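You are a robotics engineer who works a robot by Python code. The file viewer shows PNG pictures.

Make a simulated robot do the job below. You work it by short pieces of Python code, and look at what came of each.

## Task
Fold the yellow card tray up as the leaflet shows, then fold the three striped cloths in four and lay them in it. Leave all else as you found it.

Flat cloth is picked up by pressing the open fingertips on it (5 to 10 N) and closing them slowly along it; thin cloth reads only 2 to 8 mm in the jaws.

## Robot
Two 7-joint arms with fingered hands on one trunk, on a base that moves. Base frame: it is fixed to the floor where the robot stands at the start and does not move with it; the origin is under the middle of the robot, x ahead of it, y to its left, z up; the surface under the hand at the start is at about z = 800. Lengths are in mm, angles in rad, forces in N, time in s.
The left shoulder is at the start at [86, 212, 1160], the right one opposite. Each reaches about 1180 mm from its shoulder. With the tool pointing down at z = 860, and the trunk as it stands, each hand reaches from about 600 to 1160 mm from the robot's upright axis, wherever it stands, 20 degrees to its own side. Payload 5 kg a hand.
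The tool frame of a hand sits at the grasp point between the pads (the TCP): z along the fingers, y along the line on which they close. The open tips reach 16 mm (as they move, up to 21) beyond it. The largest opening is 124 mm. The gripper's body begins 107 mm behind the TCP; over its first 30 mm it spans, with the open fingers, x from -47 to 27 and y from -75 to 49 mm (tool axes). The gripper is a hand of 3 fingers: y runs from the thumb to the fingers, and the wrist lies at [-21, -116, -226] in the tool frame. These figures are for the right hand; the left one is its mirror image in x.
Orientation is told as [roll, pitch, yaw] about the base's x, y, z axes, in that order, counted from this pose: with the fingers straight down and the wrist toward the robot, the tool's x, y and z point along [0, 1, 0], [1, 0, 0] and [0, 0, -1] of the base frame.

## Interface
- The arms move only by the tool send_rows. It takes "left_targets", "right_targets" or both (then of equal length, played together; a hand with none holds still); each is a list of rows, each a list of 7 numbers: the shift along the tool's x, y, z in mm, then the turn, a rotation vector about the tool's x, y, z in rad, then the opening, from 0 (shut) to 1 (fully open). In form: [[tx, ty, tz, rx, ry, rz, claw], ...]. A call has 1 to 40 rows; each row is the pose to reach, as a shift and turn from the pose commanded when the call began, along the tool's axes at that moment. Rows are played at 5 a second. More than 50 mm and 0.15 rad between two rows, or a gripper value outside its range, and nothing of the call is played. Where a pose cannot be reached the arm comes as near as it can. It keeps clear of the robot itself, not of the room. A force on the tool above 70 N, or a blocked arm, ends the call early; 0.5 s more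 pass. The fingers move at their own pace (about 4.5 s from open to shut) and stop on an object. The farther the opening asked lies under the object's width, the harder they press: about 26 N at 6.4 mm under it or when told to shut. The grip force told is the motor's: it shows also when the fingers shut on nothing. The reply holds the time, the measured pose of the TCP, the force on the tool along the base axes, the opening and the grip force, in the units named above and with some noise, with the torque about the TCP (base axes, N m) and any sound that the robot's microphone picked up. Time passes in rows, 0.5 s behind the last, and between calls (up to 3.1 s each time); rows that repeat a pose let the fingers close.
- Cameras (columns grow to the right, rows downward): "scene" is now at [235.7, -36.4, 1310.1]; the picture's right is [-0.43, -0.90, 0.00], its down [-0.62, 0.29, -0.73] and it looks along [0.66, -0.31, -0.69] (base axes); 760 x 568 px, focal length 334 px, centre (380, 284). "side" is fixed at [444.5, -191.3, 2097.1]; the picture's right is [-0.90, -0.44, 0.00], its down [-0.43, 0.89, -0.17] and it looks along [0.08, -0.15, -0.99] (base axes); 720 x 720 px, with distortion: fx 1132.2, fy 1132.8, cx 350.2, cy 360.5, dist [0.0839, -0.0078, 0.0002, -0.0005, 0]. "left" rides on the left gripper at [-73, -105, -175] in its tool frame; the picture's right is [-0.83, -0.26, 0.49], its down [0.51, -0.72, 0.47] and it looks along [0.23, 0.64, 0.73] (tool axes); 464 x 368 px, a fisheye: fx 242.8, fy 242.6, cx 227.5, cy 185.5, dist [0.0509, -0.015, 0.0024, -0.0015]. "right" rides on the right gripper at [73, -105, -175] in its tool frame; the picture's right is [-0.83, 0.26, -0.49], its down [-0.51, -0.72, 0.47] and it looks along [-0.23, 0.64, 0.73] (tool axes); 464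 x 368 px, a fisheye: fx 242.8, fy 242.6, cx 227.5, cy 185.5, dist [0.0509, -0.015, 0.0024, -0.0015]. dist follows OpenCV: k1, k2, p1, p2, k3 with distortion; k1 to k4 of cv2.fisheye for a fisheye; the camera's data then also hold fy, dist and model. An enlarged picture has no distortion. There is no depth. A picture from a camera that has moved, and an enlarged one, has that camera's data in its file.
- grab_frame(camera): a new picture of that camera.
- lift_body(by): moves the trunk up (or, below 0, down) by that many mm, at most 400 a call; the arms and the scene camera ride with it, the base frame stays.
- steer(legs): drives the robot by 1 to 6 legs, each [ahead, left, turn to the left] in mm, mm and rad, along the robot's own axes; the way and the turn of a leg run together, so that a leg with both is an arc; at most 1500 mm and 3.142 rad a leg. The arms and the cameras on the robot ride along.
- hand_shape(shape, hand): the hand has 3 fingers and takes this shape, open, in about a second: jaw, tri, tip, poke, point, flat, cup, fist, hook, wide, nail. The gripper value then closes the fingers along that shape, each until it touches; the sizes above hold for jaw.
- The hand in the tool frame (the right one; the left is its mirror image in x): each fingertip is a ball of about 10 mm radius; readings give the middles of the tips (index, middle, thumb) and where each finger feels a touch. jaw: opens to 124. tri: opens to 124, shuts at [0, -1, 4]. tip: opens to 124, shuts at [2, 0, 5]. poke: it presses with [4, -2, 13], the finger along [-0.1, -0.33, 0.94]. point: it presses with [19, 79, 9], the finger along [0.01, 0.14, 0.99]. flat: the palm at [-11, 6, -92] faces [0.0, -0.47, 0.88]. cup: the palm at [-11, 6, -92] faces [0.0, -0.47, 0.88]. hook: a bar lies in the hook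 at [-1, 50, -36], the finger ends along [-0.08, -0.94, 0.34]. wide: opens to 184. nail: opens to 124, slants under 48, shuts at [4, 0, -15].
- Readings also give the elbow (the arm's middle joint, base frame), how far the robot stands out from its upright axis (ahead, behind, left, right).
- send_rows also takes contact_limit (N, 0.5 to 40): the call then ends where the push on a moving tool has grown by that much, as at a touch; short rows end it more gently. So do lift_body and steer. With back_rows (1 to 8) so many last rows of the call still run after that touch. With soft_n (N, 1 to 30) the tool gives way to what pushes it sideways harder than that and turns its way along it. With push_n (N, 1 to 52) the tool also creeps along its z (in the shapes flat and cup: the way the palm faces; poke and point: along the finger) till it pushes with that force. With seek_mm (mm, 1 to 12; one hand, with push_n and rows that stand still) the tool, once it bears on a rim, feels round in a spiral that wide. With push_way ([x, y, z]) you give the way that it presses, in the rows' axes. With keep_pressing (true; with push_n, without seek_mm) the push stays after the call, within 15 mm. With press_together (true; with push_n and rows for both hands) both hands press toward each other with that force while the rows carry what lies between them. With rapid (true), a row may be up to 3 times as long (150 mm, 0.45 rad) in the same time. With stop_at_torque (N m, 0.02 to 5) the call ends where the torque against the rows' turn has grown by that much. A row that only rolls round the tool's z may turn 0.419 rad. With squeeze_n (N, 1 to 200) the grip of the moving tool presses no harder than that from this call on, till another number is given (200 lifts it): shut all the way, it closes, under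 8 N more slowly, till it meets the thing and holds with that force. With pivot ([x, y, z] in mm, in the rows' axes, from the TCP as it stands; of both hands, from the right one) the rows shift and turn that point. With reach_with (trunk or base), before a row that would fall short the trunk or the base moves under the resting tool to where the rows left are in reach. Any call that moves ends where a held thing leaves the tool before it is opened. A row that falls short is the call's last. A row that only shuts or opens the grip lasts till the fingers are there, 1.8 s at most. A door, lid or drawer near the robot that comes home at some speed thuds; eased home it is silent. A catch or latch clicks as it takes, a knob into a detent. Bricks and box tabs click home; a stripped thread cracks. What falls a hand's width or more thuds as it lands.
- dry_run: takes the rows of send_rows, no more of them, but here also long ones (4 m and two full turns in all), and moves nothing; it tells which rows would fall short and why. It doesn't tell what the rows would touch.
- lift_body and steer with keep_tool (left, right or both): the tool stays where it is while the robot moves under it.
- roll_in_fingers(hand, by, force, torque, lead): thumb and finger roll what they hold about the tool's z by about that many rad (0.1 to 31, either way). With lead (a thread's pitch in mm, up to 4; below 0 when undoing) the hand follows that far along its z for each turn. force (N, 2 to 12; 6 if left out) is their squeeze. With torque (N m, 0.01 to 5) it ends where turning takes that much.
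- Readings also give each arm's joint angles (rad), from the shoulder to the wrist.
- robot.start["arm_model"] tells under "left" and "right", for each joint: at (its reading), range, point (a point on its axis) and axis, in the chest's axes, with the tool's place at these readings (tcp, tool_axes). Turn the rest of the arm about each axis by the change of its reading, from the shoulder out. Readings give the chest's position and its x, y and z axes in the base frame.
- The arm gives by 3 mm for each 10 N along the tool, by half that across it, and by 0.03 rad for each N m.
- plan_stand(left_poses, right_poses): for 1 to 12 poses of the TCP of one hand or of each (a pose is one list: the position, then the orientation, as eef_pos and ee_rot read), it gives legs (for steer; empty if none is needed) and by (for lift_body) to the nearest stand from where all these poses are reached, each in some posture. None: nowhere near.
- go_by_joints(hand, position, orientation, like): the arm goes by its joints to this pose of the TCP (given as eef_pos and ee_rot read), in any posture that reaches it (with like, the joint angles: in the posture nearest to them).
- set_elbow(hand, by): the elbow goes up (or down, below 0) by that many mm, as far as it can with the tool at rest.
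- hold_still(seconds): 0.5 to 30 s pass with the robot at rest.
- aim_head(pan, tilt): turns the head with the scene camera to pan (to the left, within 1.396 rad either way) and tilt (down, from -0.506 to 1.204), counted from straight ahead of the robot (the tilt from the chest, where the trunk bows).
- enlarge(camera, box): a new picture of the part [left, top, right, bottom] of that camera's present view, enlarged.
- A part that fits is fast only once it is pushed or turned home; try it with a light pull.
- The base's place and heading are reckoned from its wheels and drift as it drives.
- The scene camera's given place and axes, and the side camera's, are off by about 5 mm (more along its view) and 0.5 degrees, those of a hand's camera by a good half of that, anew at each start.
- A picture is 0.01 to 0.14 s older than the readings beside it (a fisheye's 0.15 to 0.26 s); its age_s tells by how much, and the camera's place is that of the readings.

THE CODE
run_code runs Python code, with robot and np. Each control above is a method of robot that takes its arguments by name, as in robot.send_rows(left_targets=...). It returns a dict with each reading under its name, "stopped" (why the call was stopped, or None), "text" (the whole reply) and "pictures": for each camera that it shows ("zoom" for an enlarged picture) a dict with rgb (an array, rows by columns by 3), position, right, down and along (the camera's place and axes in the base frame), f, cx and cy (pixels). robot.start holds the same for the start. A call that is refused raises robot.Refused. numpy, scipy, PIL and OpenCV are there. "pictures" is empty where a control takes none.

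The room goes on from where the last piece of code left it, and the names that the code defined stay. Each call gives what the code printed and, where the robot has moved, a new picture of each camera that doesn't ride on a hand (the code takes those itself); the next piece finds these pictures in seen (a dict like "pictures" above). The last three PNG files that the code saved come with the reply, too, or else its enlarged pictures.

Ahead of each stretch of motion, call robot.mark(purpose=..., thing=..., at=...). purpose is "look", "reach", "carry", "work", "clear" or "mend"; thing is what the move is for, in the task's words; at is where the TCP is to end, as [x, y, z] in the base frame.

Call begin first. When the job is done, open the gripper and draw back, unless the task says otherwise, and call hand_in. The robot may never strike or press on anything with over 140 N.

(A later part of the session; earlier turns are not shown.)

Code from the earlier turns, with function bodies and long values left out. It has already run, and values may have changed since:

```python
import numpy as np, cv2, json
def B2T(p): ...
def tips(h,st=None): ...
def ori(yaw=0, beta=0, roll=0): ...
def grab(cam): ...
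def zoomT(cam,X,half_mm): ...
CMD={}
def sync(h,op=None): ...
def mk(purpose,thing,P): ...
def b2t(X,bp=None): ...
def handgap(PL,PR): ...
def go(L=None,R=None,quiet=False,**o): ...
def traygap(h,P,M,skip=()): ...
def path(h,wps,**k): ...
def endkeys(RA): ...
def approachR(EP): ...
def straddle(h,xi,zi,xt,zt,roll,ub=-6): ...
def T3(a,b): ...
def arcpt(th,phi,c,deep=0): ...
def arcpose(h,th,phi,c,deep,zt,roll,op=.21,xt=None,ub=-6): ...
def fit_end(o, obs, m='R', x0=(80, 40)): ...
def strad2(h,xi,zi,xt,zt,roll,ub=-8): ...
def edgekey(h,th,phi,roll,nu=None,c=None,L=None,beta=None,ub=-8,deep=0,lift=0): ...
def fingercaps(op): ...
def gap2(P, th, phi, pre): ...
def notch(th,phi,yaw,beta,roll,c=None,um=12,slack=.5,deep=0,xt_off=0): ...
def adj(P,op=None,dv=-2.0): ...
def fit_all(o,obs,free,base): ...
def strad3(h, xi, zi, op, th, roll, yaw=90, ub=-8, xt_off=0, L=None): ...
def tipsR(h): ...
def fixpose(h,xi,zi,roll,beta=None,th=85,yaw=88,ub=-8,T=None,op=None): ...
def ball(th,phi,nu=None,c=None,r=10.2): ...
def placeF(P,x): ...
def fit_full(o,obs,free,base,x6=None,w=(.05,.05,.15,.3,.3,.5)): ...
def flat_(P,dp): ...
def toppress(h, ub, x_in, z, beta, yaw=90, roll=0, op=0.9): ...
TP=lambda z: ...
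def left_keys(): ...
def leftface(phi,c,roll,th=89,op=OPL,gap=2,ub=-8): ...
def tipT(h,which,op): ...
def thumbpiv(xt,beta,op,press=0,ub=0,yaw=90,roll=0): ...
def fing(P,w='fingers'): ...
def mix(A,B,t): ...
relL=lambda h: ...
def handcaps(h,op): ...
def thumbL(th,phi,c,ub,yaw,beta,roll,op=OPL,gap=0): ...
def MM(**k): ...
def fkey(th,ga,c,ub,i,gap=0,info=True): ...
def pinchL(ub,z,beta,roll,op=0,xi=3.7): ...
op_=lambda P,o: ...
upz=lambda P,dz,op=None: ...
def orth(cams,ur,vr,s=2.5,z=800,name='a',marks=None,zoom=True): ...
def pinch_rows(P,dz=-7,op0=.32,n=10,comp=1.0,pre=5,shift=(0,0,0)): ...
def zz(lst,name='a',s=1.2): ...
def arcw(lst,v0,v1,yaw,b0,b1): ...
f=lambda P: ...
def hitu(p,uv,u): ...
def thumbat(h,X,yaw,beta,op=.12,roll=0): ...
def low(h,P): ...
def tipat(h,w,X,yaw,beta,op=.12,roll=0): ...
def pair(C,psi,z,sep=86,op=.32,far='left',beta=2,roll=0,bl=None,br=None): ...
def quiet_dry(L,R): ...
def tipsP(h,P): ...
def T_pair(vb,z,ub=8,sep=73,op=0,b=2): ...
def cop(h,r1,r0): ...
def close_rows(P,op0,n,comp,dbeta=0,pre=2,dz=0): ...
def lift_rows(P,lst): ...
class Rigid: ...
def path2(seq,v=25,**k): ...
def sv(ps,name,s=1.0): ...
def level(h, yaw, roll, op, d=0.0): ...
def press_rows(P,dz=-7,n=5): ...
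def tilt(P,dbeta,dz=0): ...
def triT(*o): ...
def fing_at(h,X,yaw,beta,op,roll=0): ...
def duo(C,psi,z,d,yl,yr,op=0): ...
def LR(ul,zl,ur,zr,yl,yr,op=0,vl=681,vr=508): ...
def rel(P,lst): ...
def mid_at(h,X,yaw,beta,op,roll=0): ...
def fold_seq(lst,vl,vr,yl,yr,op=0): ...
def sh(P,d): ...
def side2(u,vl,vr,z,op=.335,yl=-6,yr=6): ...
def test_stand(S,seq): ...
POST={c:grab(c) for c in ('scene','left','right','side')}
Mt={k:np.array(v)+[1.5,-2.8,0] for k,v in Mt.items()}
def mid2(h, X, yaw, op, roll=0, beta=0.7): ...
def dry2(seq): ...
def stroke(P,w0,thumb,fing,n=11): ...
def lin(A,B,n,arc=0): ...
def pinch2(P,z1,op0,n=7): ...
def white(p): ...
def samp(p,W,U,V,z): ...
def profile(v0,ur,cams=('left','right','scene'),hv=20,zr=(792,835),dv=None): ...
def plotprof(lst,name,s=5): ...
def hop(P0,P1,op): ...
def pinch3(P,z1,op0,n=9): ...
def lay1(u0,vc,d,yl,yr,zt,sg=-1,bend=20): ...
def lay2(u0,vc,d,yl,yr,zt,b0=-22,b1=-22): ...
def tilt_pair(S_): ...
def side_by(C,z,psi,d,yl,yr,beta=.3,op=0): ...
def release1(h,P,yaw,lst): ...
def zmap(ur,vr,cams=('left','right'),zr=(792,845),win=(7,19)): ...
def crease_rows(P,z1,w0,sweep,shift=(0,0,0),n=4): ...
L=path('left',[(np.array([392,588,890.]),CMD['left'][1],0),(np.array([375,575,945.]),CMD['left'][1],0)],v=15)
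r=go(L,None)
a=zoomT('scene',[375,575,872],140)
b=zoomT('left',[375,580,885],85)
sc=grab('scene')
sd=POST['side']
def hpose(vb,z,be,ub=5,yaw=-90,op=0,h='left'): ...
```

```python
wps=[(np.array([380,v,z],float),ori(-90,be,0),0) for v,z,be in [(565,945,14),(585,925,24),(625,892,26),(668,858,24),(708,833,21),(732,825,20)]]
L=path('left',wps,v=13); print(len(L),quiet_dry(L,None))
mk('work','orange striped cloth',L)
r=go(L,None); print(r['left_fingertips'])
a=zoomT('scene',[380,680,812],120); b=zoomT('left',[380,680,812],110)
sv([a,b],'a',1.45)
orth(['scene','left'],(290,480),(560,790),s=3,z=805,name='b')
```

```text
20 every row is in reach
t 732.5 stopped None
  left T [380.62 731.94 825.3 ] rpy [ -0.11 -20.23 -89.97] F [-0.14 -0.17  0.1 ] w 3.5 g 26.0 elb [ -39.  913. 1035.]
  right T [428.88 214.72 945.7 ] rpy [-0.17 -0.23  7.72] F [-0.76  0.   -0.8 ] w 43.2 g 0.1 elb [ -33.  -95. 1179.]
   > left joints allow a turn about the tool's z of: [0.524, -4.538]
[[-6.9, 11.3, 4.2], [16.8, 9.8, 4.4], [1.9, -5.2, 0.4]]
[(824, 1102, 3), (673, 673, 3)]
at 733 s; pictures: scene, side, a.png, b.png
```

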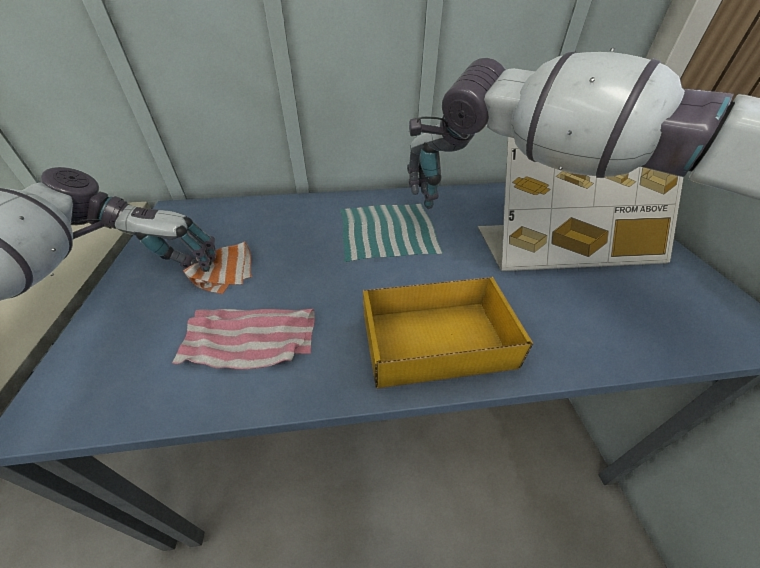

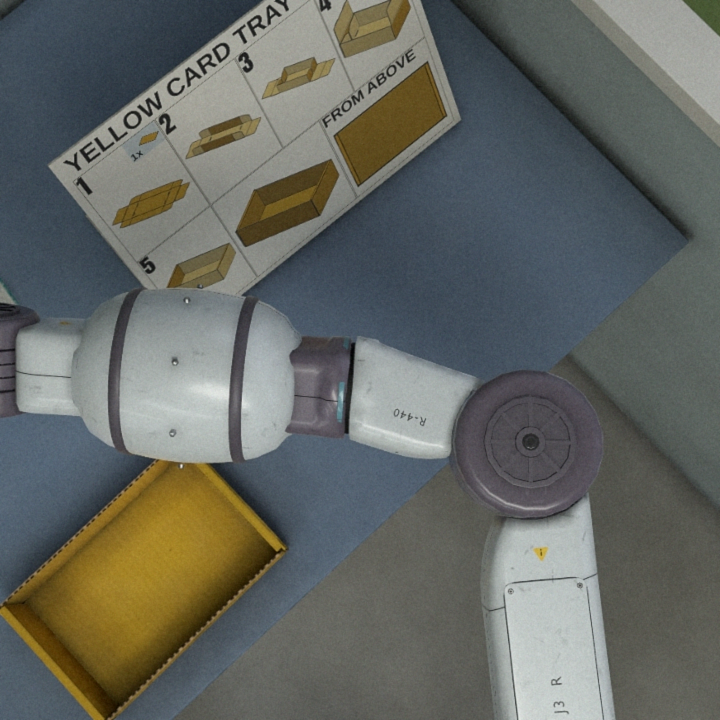

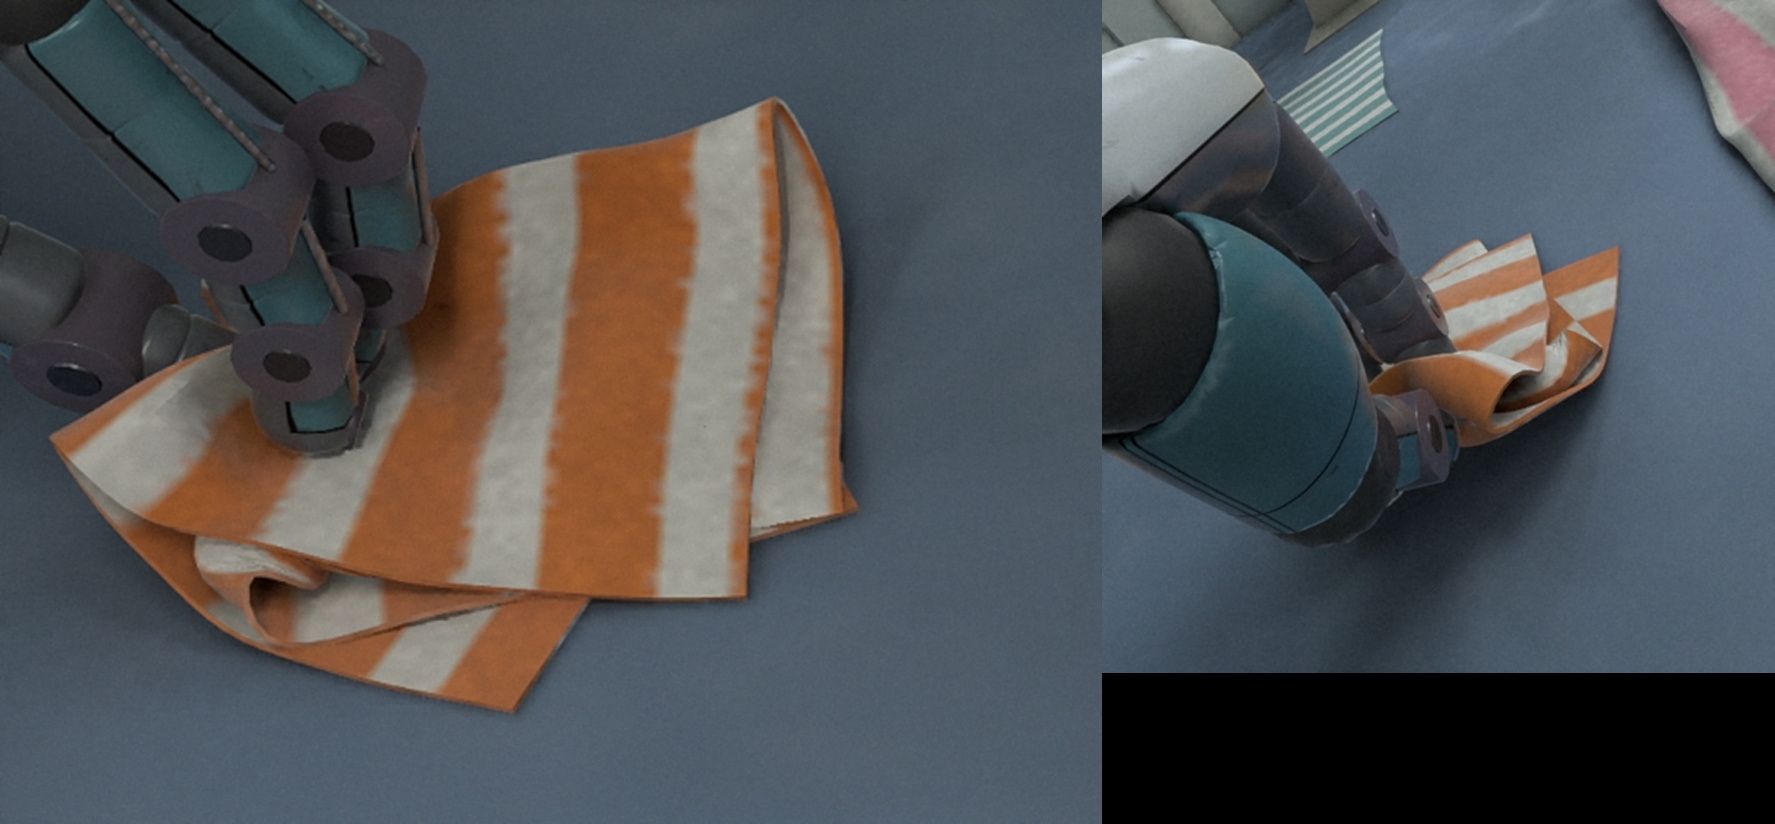

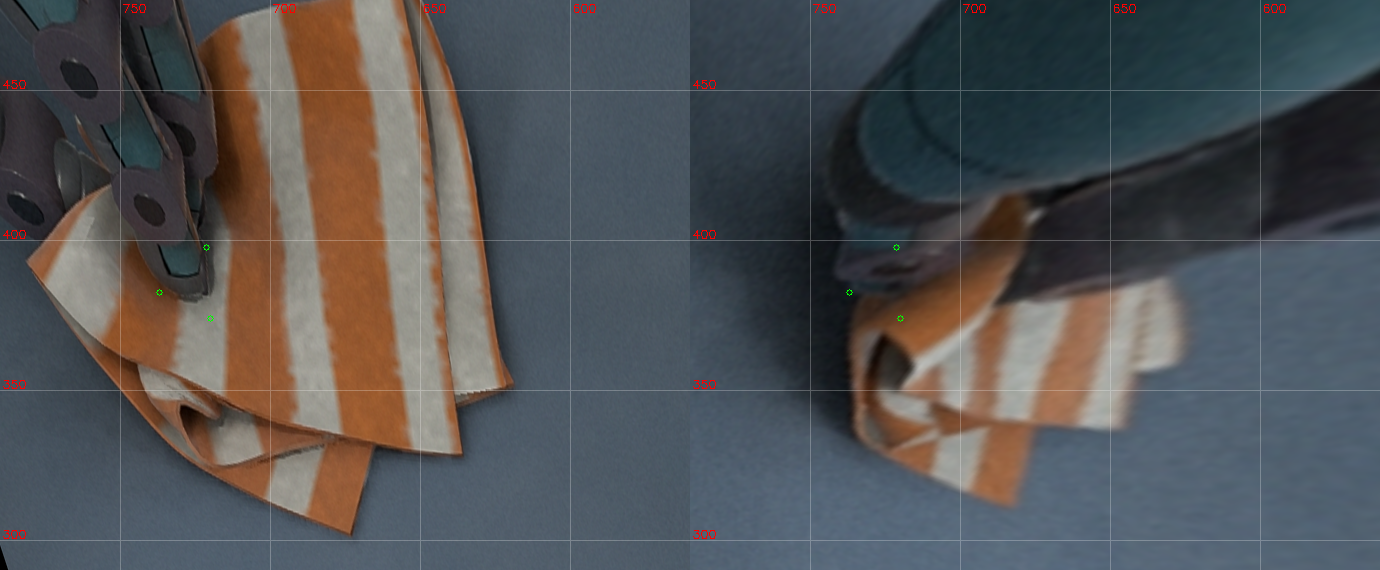

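```python
def release2(h,P,yaw,lst,which='index',sg=-1):
    t0=P[0]+P[1]@tipT(h,which,.05); out=[]; y=ori(yaw,0,0)[:,1]*sg
    for du,dz,op,be in lst:
        R_=ori(yaw,be,0); out.append((t0+y*du+[0,0,dz]-R_@tipT(h,which,op),R_,op))
    return out
lst=[(0,0,.09,19),(0,1,.16,16),(1,3,.23,12),(2,6,.29,9),(3,14,.33,6),(3,28,.335,3),(3,46,.335,1)]
L=release2('left',CMD['left'],-90,lst)
print([tipsP('left',p)[2][2] for p in L])
mk('clear','orange striped cloth',L)
L2=path('left',[(np.array([420,660,915.]),ori(-70,.5,0),.335),(np.array([480,430,935.]),ori(-8,.4,0),.335)],v=28,start=L[-1])
R2=path('right',[(np.array([480,195,935.]),ori(8,.4,0),.335)],v=28)
LL=L+L2; RR=[CMD['right']]*(len(LL)-6)+lin(CMD['right'],R2[-1],6)
print(len(LL),min(handgap(a,b)[0] for a,b in zip(LL,RR)),quiet_dry(LL,RR))
r=go(L,None)
if not r['stopped']:
    mk('reach','green striped cloth',L2)
    r=go(L2,RR[len(L):])
orth(['scene','left','right'],(370,670),(135,435),s=2.0,z=800,name='a')
zz([('scene',[380,690,812],120)],'b',1.3)
```

```text
[np.float64(816.1), np.float64(816.3), np.float64(819.3), np.float64(823.7), np.float64(834.1), np.float64(851.3), np.float64(871.5)]
23 65.8 every row is in reach
t 734.7 stopped None
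  left T [380.25 751.9  876.4 ] rpy [ -0.11  -0.97 -89.86] F [ 0.03  0.45 -0.2 ] w 38.3 g 0.1 elb [ -37.  928. 1092.]
  right T [428.47 214.65 945.7 ] rpy [-0.17 -0.23  7.72] F [-0.58  0.08 -0.6 ] w 43.2 g 0.0 elb [ -33.  -95. 1179.]
   > left joints allow a turn about the tool's z of: [1.396, -4.363]
t 738.4 stopped None
  left T [480.15 430.72 935.3 ] rpy [-0.11 -0.52 -8.15] F [-0.1  0.5 -0.3] w 38.3 g 0.1 elb [  50.  778. 1172.]
  right T [478.31 194.73 936.1 ] rpy [-0.17 -0.23  7.72] F [-0.8   0.09 -0.5 ] w 43.2 g 0.1 elb [ -13.  -71. 1168.]
   > left joints allow a turn about the tool's z of: [1.396, -1.745]
   > right joints allow a turn about the tool's z of: [2.094, -1.396]
at 738 s; pictures: scene, side, a.png, b.png
```

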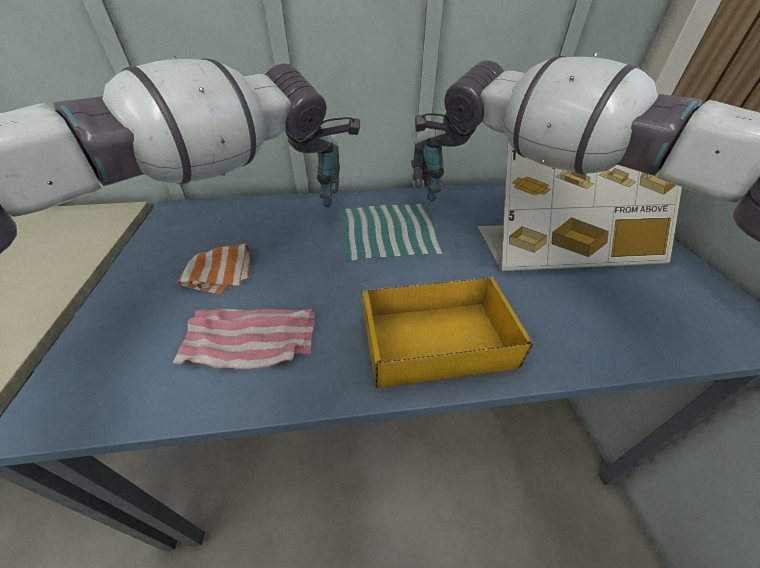

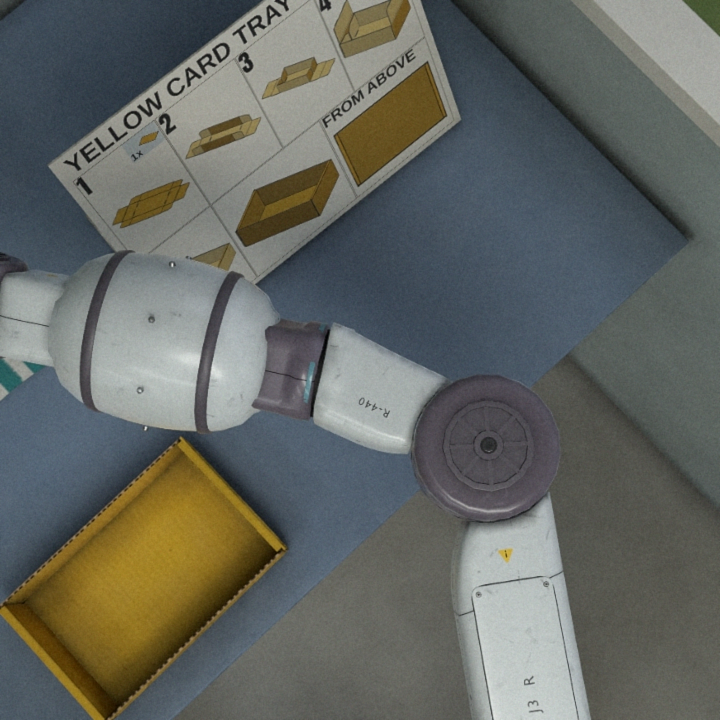

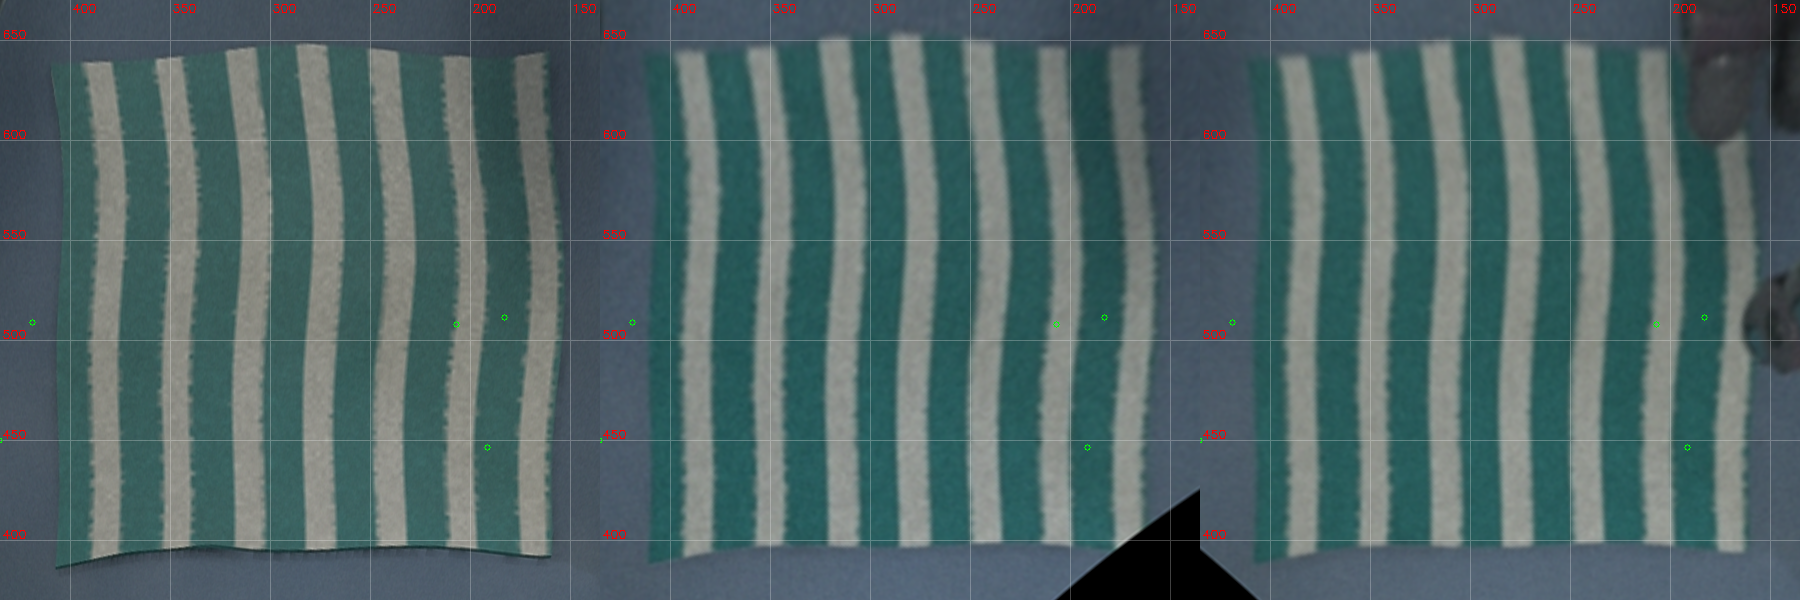

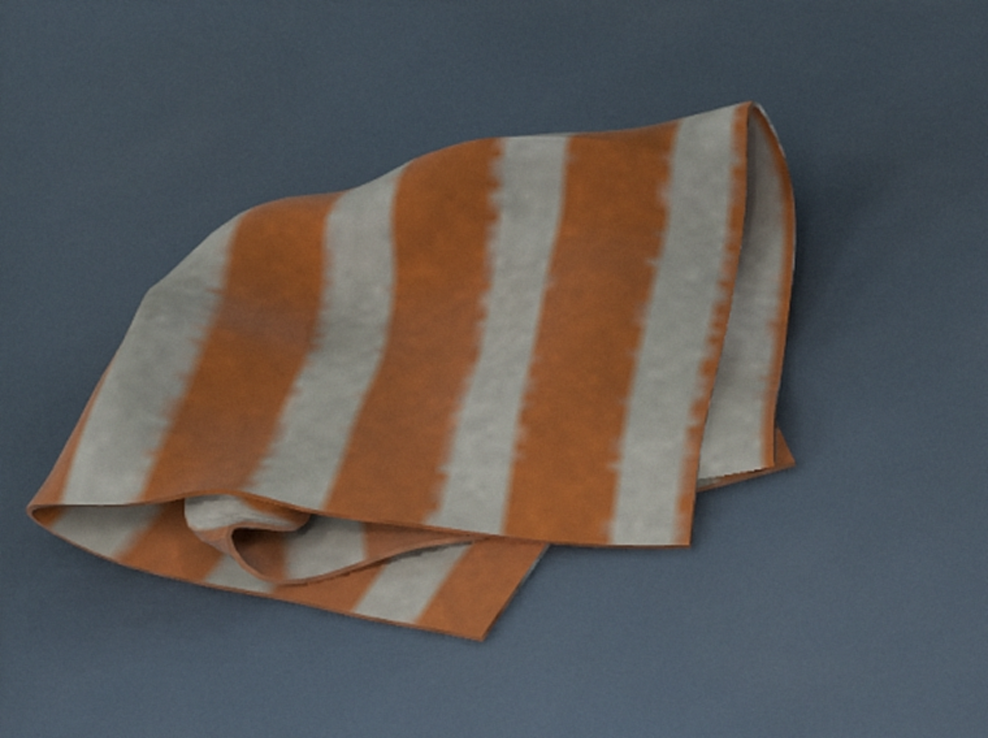

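```python
PL=mid_at('left',[532,382,821],-4.5,.55,.335); PR=mid_at('right',[535,184,821],4.5,.6,.335)
print(tipsP('left',PL),tipsP('right',PR),handgap(PL,PR))
L,R=path2([(upz(PL,35),upz(PR,35)),(PL,PR)],v=22)
print(len(L),[handgap(a,b)[0] for a,b in zip(L,R)]); print(quiet_dry(L,R))
mk('reach','green striped cloth',L)
FREE=go(L,R); sync('left',.335); sync('right',.335); print(FREE['left_fingertips'],FREE['right_fingertips'])
orth(['scene','left','right'],(370,670),(135,435),s=2.0,z=799.5,name='a')
```

```text
[array([562.1, 370.9, 820.7]), array([564.3, 395. , 820.7]), array([501.1, 384.4, 821.3])] [array([565.1, 195.1, 820.7]), array([567.3, 171. , 820.7]), array([504.1, 181.6, 821.3])] (np.float64(13.3), 'cam', 'cam')
9 [np.float64(59.2), np.float64(47.4), np.float64(34.3), np.float64(24.0), np.float64(17.0), np.float64(13.6), np.float64(13.3), np.float64(13.3), np.float64(13.3)]
every row is in reach
t 740.7 stopped None
  left T [531.75 381.97 824.6 ] rpy [-0.11 -0.23 -4.6 ] F [ 0.05  0.13 -0.2 ] w 38.3 g 0.1 elb [  70.  680. 1113.]
  right T [534.11 182.46 826.1 ] rpy [-0.23 -0.57  4.45] F [-0.84  0.18 -0.7 ] w 43.2 g 0.0 elb [  16.  -20. 1116.]
   > left joints allow a turn about the tool's z of: [1.047, -1.047]
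   > right joints allow a turn about the tool's z of: [1.396, -1.047]
[[-7.8, 29.8, 5.5], [15.9, 30.4, 5.5], [0.5, -31.0, 4.3]] [[7.9, 30.6, 4.4], [-16.5, 31.1, 5.1], [0.8, -32.5, 4.4]]
at 741 s; pictures: scene, side, a.png
```

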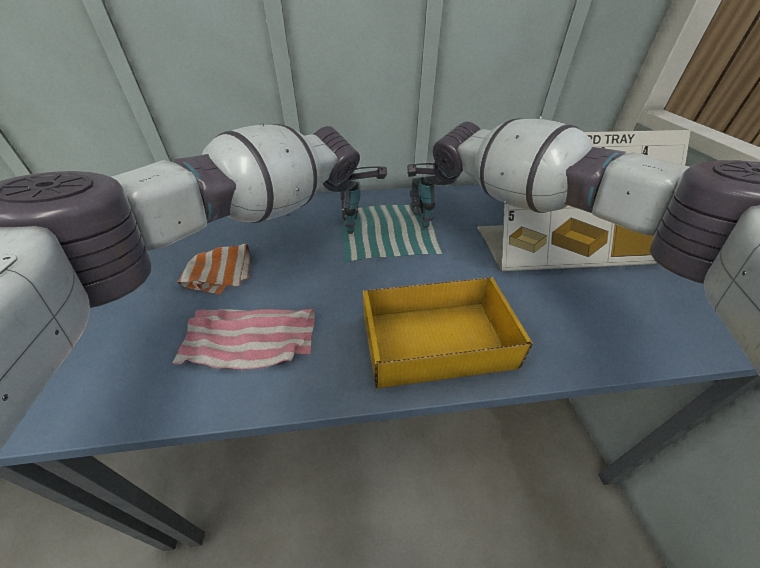

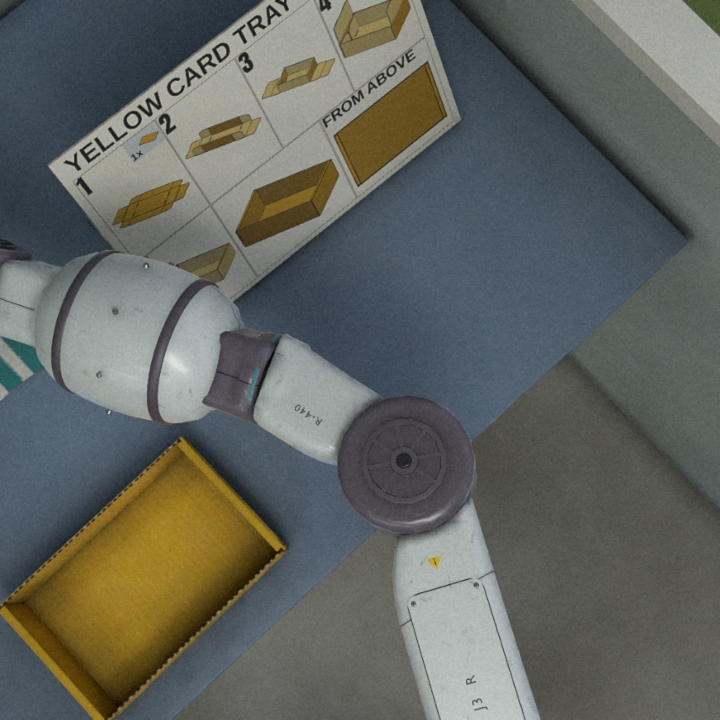

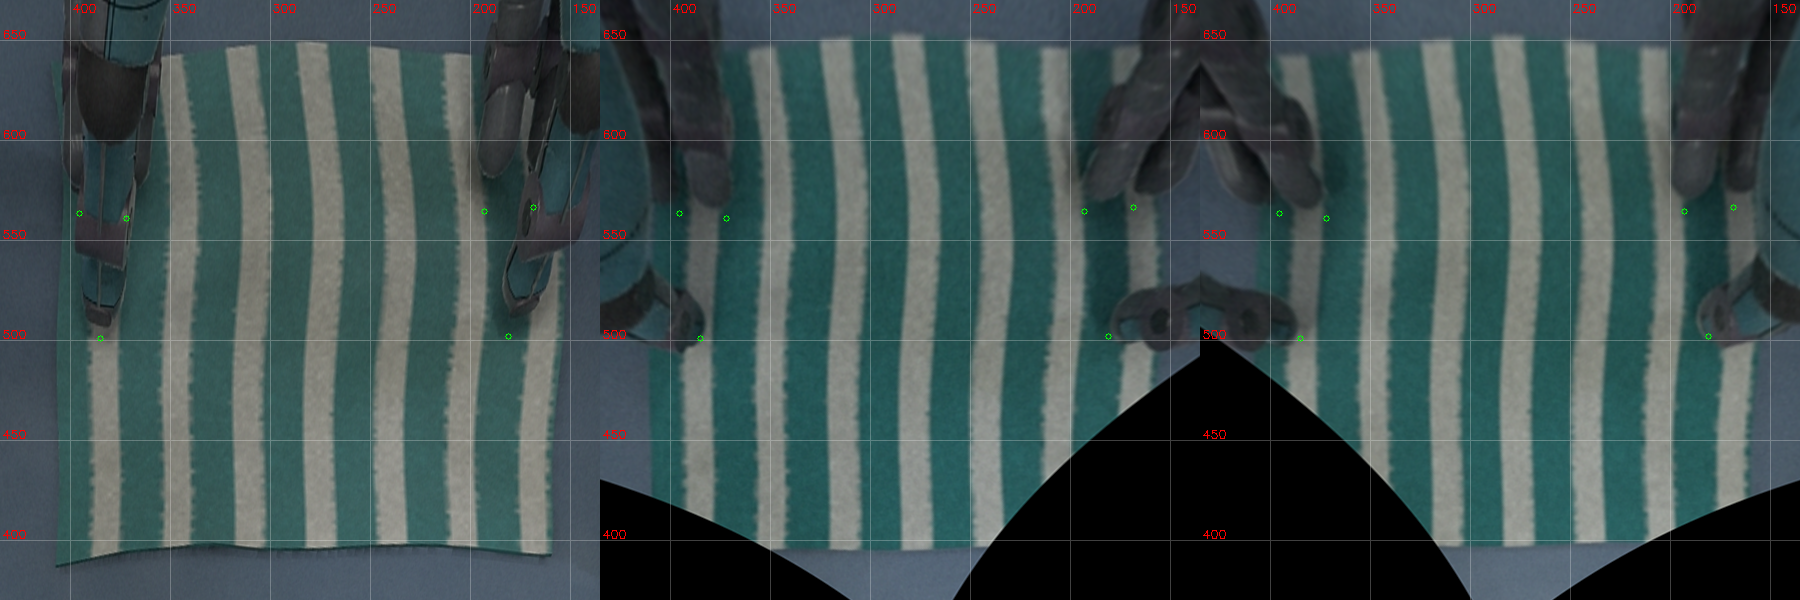

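```python
L=crease_rows(CMD['left'],814.5,40,22,shift=(1,0,0)); R=crease_rows(CMD['right'],814.5,42,22,shift=(3,0,0)); oL,oR=L[-1][2],R[-1][2]
mk('work','green striped cloth',L)
r=go(L,R,push_n=7); sync('left',oL); sync('right',oR)
orth(['scene','left','right'],(370,670),(135,435),s=2.0,z=799.5,name='a')
plotprof([('v%d'%v,profile(v,(400,660),cams=('left','right'),hv=18)) for v in (350,285,220)],'b')
```

```text
t 743.9 stopped stopped in row 12 (left hand): the held thing left the tool; the commanded pose is now the measured one
  left T [544.65 381.29 833.1 ] rpy [-0.11 -0.23 -4.6 ] F [ 0.01  0.22 -0.3 ] w 17.1 g 0.0 elb [  70.  667. 1111.]
  right T [547.99 183.06 830.8 ] rpy [-0.23 -0.52  4.45] F [-1.16  0.16 -0.7 ] w 18.6 g 0.1 elb [  23.   -6. 1112.]
   > left joints allow a turn about the tool's z of: [0.873, -0.873]
   > right joints allow a turn about the tool's z of: [1.396, -0.873]
   > stopped in row 12 (left hand): the held thing left the tool; the commanded pose is now the measured one
at 744 s; pictures: scene, side, a.png, b.png
```

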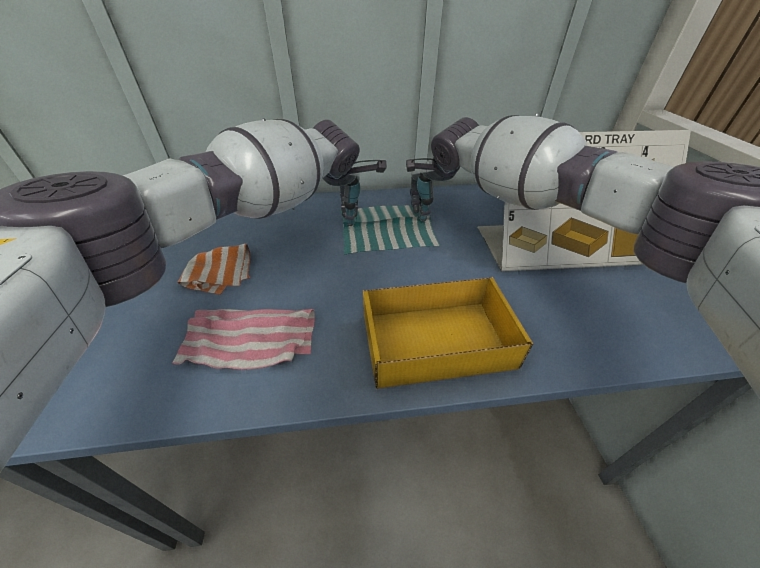

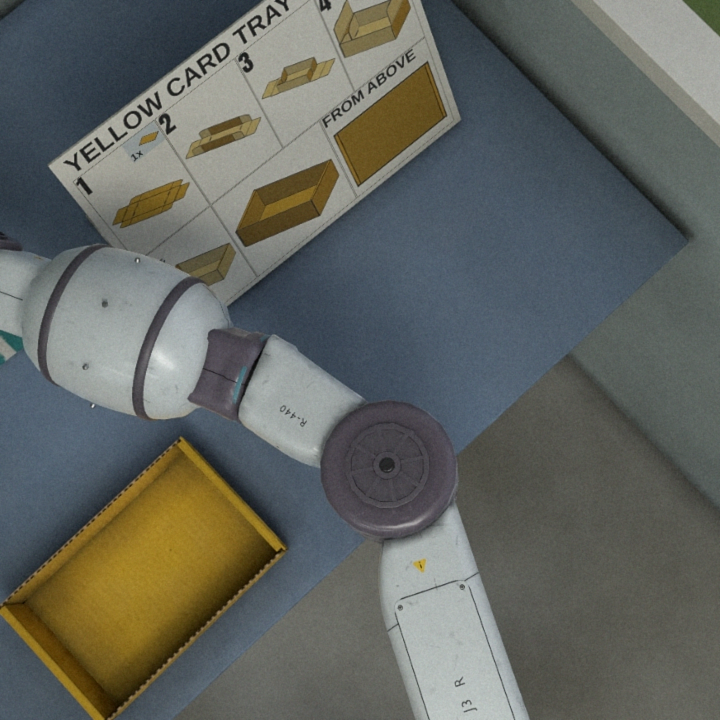

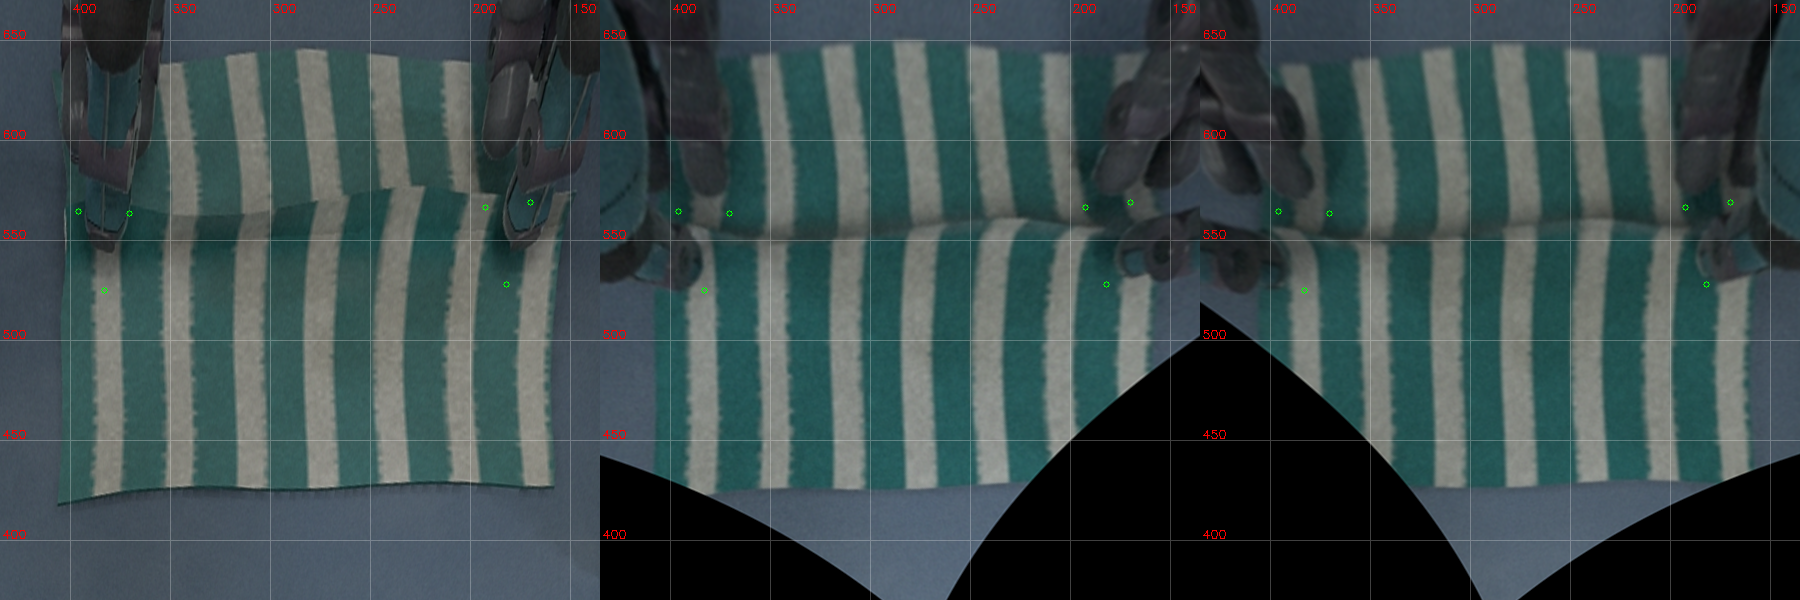

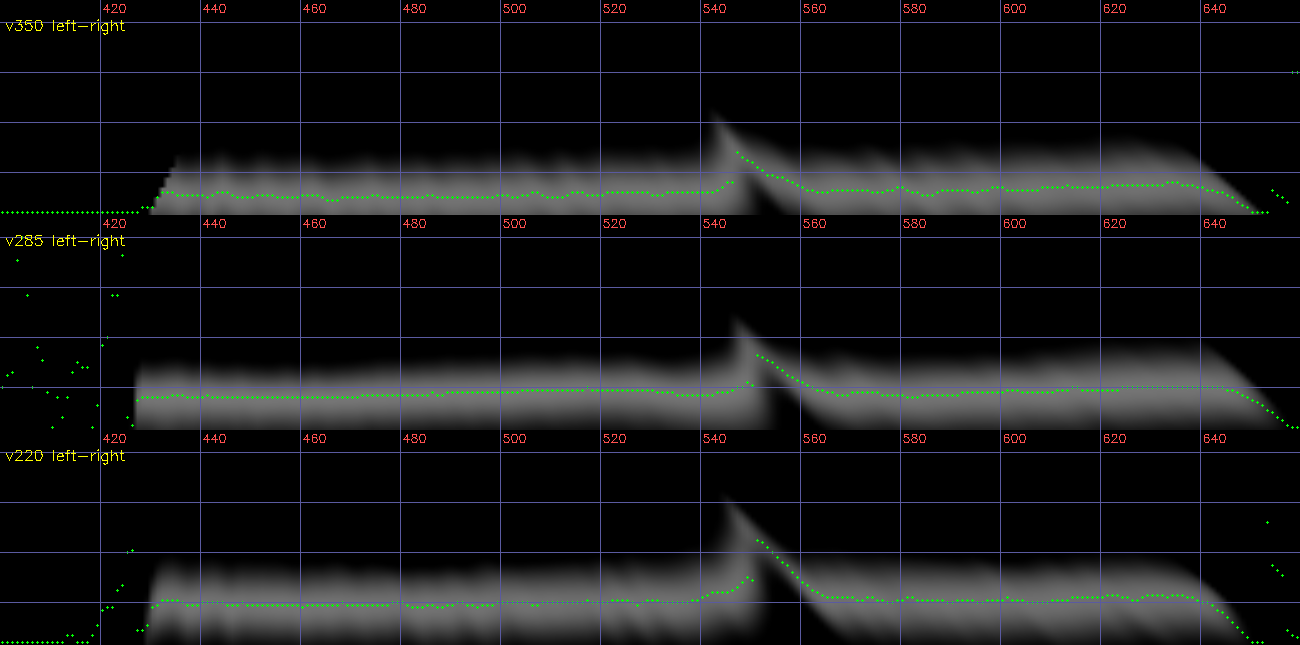

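```python
def stroke_rows(P,R1,z1,w0,thumb,fing,n,shift=(0,0)):
    A=(np.array([P[0][0]+shift[0],P[0][1]+shift[1],z1]),R1,w0/124); S_=stroke(A,w0,thumb,fing,n)
    return lin(P,A,3)+[A]+S_+[S_[-1],upz(S_[-1],14),upz(S_[-1],30)]
L=stroke_rows(CMD['left'],ori(-4.6,.65,0),814.5,24,36,2,7,(0,0)); R=stroke_rows(CMD['right'],ori(4.45,.7,0),814.5,24,38,2,7,(0,0)); oL,oR=L[-1][2],R[-1][2]
print(tipsP('left',L[3]),tipsP('right',R[3]))
mk('mend','green striped cloth',L)
r=go(L,R,push_n=8.5); sync('left',oL); sync('right',oR)
orth(['scene','left','right'],(370,670),(135,435),s=2.0,z=799.5,name='a')
plotprof([('v%d'%v,profile(v,(400,660),cams=('left','right'),hv=18)) for v in (350,285,220)],'b')
```

```text
[array([565.7, 370.9, 809.9]), array([567.9, 395. , 809.9]), array([522. , 383.1, 810.6])] [array([569.1, 193.4, 809.9]), array([571.2, 169.3, 809.9]), array([525.3, 181.3, 810.6])]
t 747.2 stopped None
  left T [526.08 382.27 830.1 ] rpy [-0.17 -0.69 -4.6 ] F [ 0.16  0.39 -0.1 ] w 57.7 g 0.0 elb [  67.  689. 1107.]
  right T [529.87 181.95 829.6 ] rpy [-0.17 -0.92  4.45] F [-0.87 -0.26 -1.1 ] w 54.2 g 0.1 elb [  11.  -27. 1108.]
   > left joints allow a turn about the tool's z of: [1.047, -1.047]
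   > right joints allow a turn about the tool's z of: [1.571, -1.047]
at 747 s; pictures: scene, side, a.png, b.png
```

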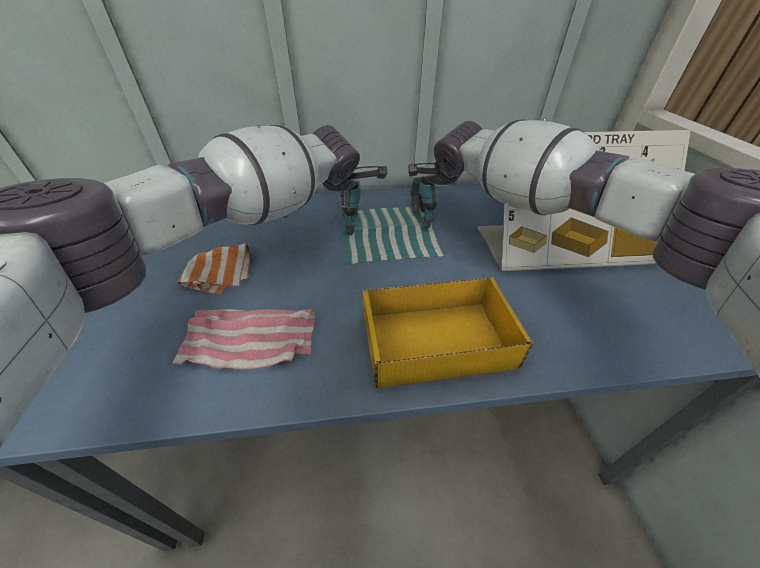

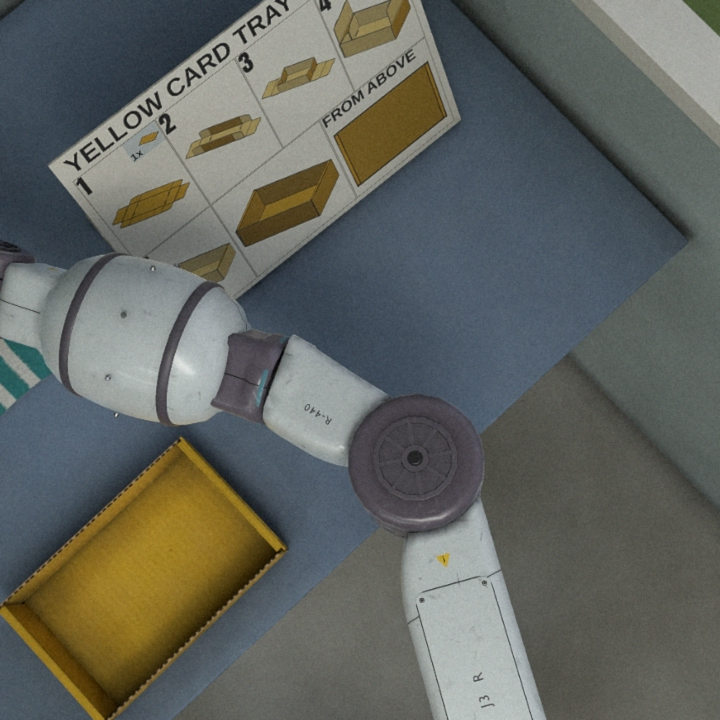

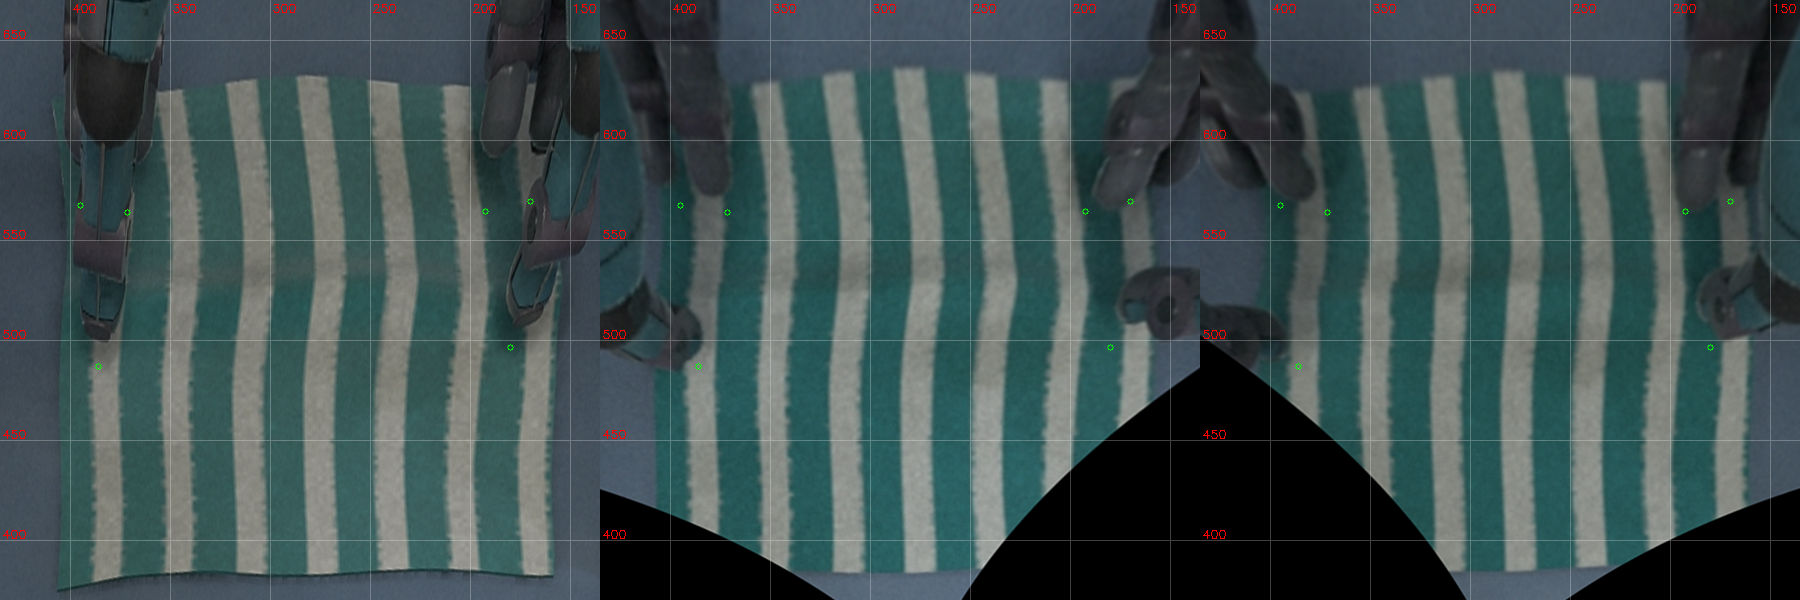

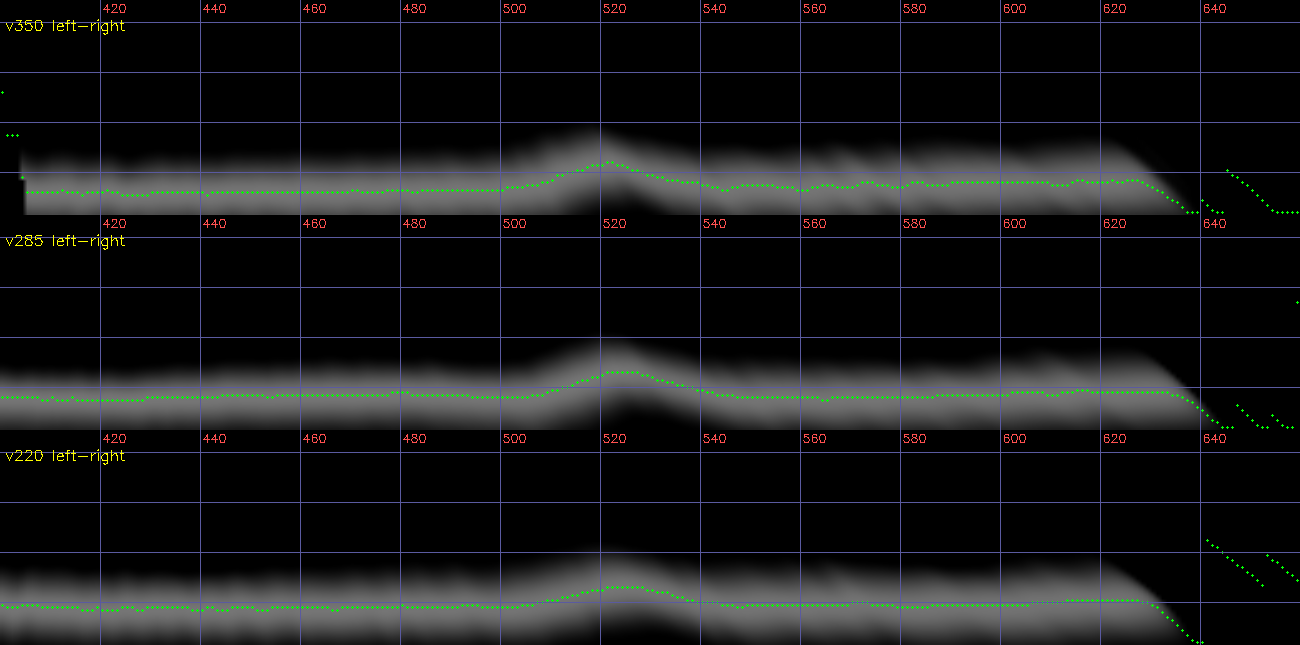

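```python
PL=mid_at('left',[499,382,822],-4.5,.4,.2); PR=mid_at('right',[503.5,184,822],4.5,.55,.2)
print(tipsP('left',PL),tipsP('right',PR),handgap(PL,PR))
L=lin(CMD['left'],PL,5,2)+[PL]; R=lin(CMD['right'],PR,5,2)+[PR]
mk('reach','green striped cloth',L)
FREE=go(L,R); sync('left',.2); sync('right',.2); print(FREE['left_fingertips'],FREE['right_fingertips'])
orth(['scene','left','right'],(370,670),(135,435),s=2.0,z=799.5,name='a')
print(np.round(B2T(tips('left')),1),np.round(B2T(tips('right')),1))
```

```text
[array([520.9, 371.5, 821.6]), array([523. , 395.7, 821.6]), array([476.3, 383.8, 822.4])] [array([525.4, 194.5, 821.6]), array([527.5, 170.3, 821.6]), array([480.8, 182.2, 822.4])] (np.float64(13.3), 'cam', 'cam')
t 749.0 stopped None
  left T [500.73 382.53 826.  ] rpy [-0.17 -0.69 -4.6 ] F [-0.17  0.14 -0.2 ] w 26.7 g 0.0 elb [  64.  715. 1105.]
  right T [504.08 183.77 826.4 ] rpy [-0.11 -0.52  4.45] F [-0.8   0.09 -0.9 ] w 28.1 g 5.6 elb [  -2.  -48. 1108.]
   > left joints allow a turn about the tool's z of: [1.222, -1.222]
   > right joints allow a turn about the tool's z of: [1.571, -1.222]
[[-8.1, 20.5, 4.1], [16.2, 23.1, 4.4], [0.2, -23.4, 3.4]] [[7.9, 21.1, 4.6], [-14.6, 22.5, 4.1], [0.7, -22.8, 3.7]]
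[[520.6 372.8 822.2]
 [525.1 396.8 821.8]
 [477.5 384.6 822.3]] [[524.5 193.3 822. ]
 [527.7 171.  822.5]
 [481.3 182.7 822.5]]
at 749 s; pictures: scene, side, a.png
```

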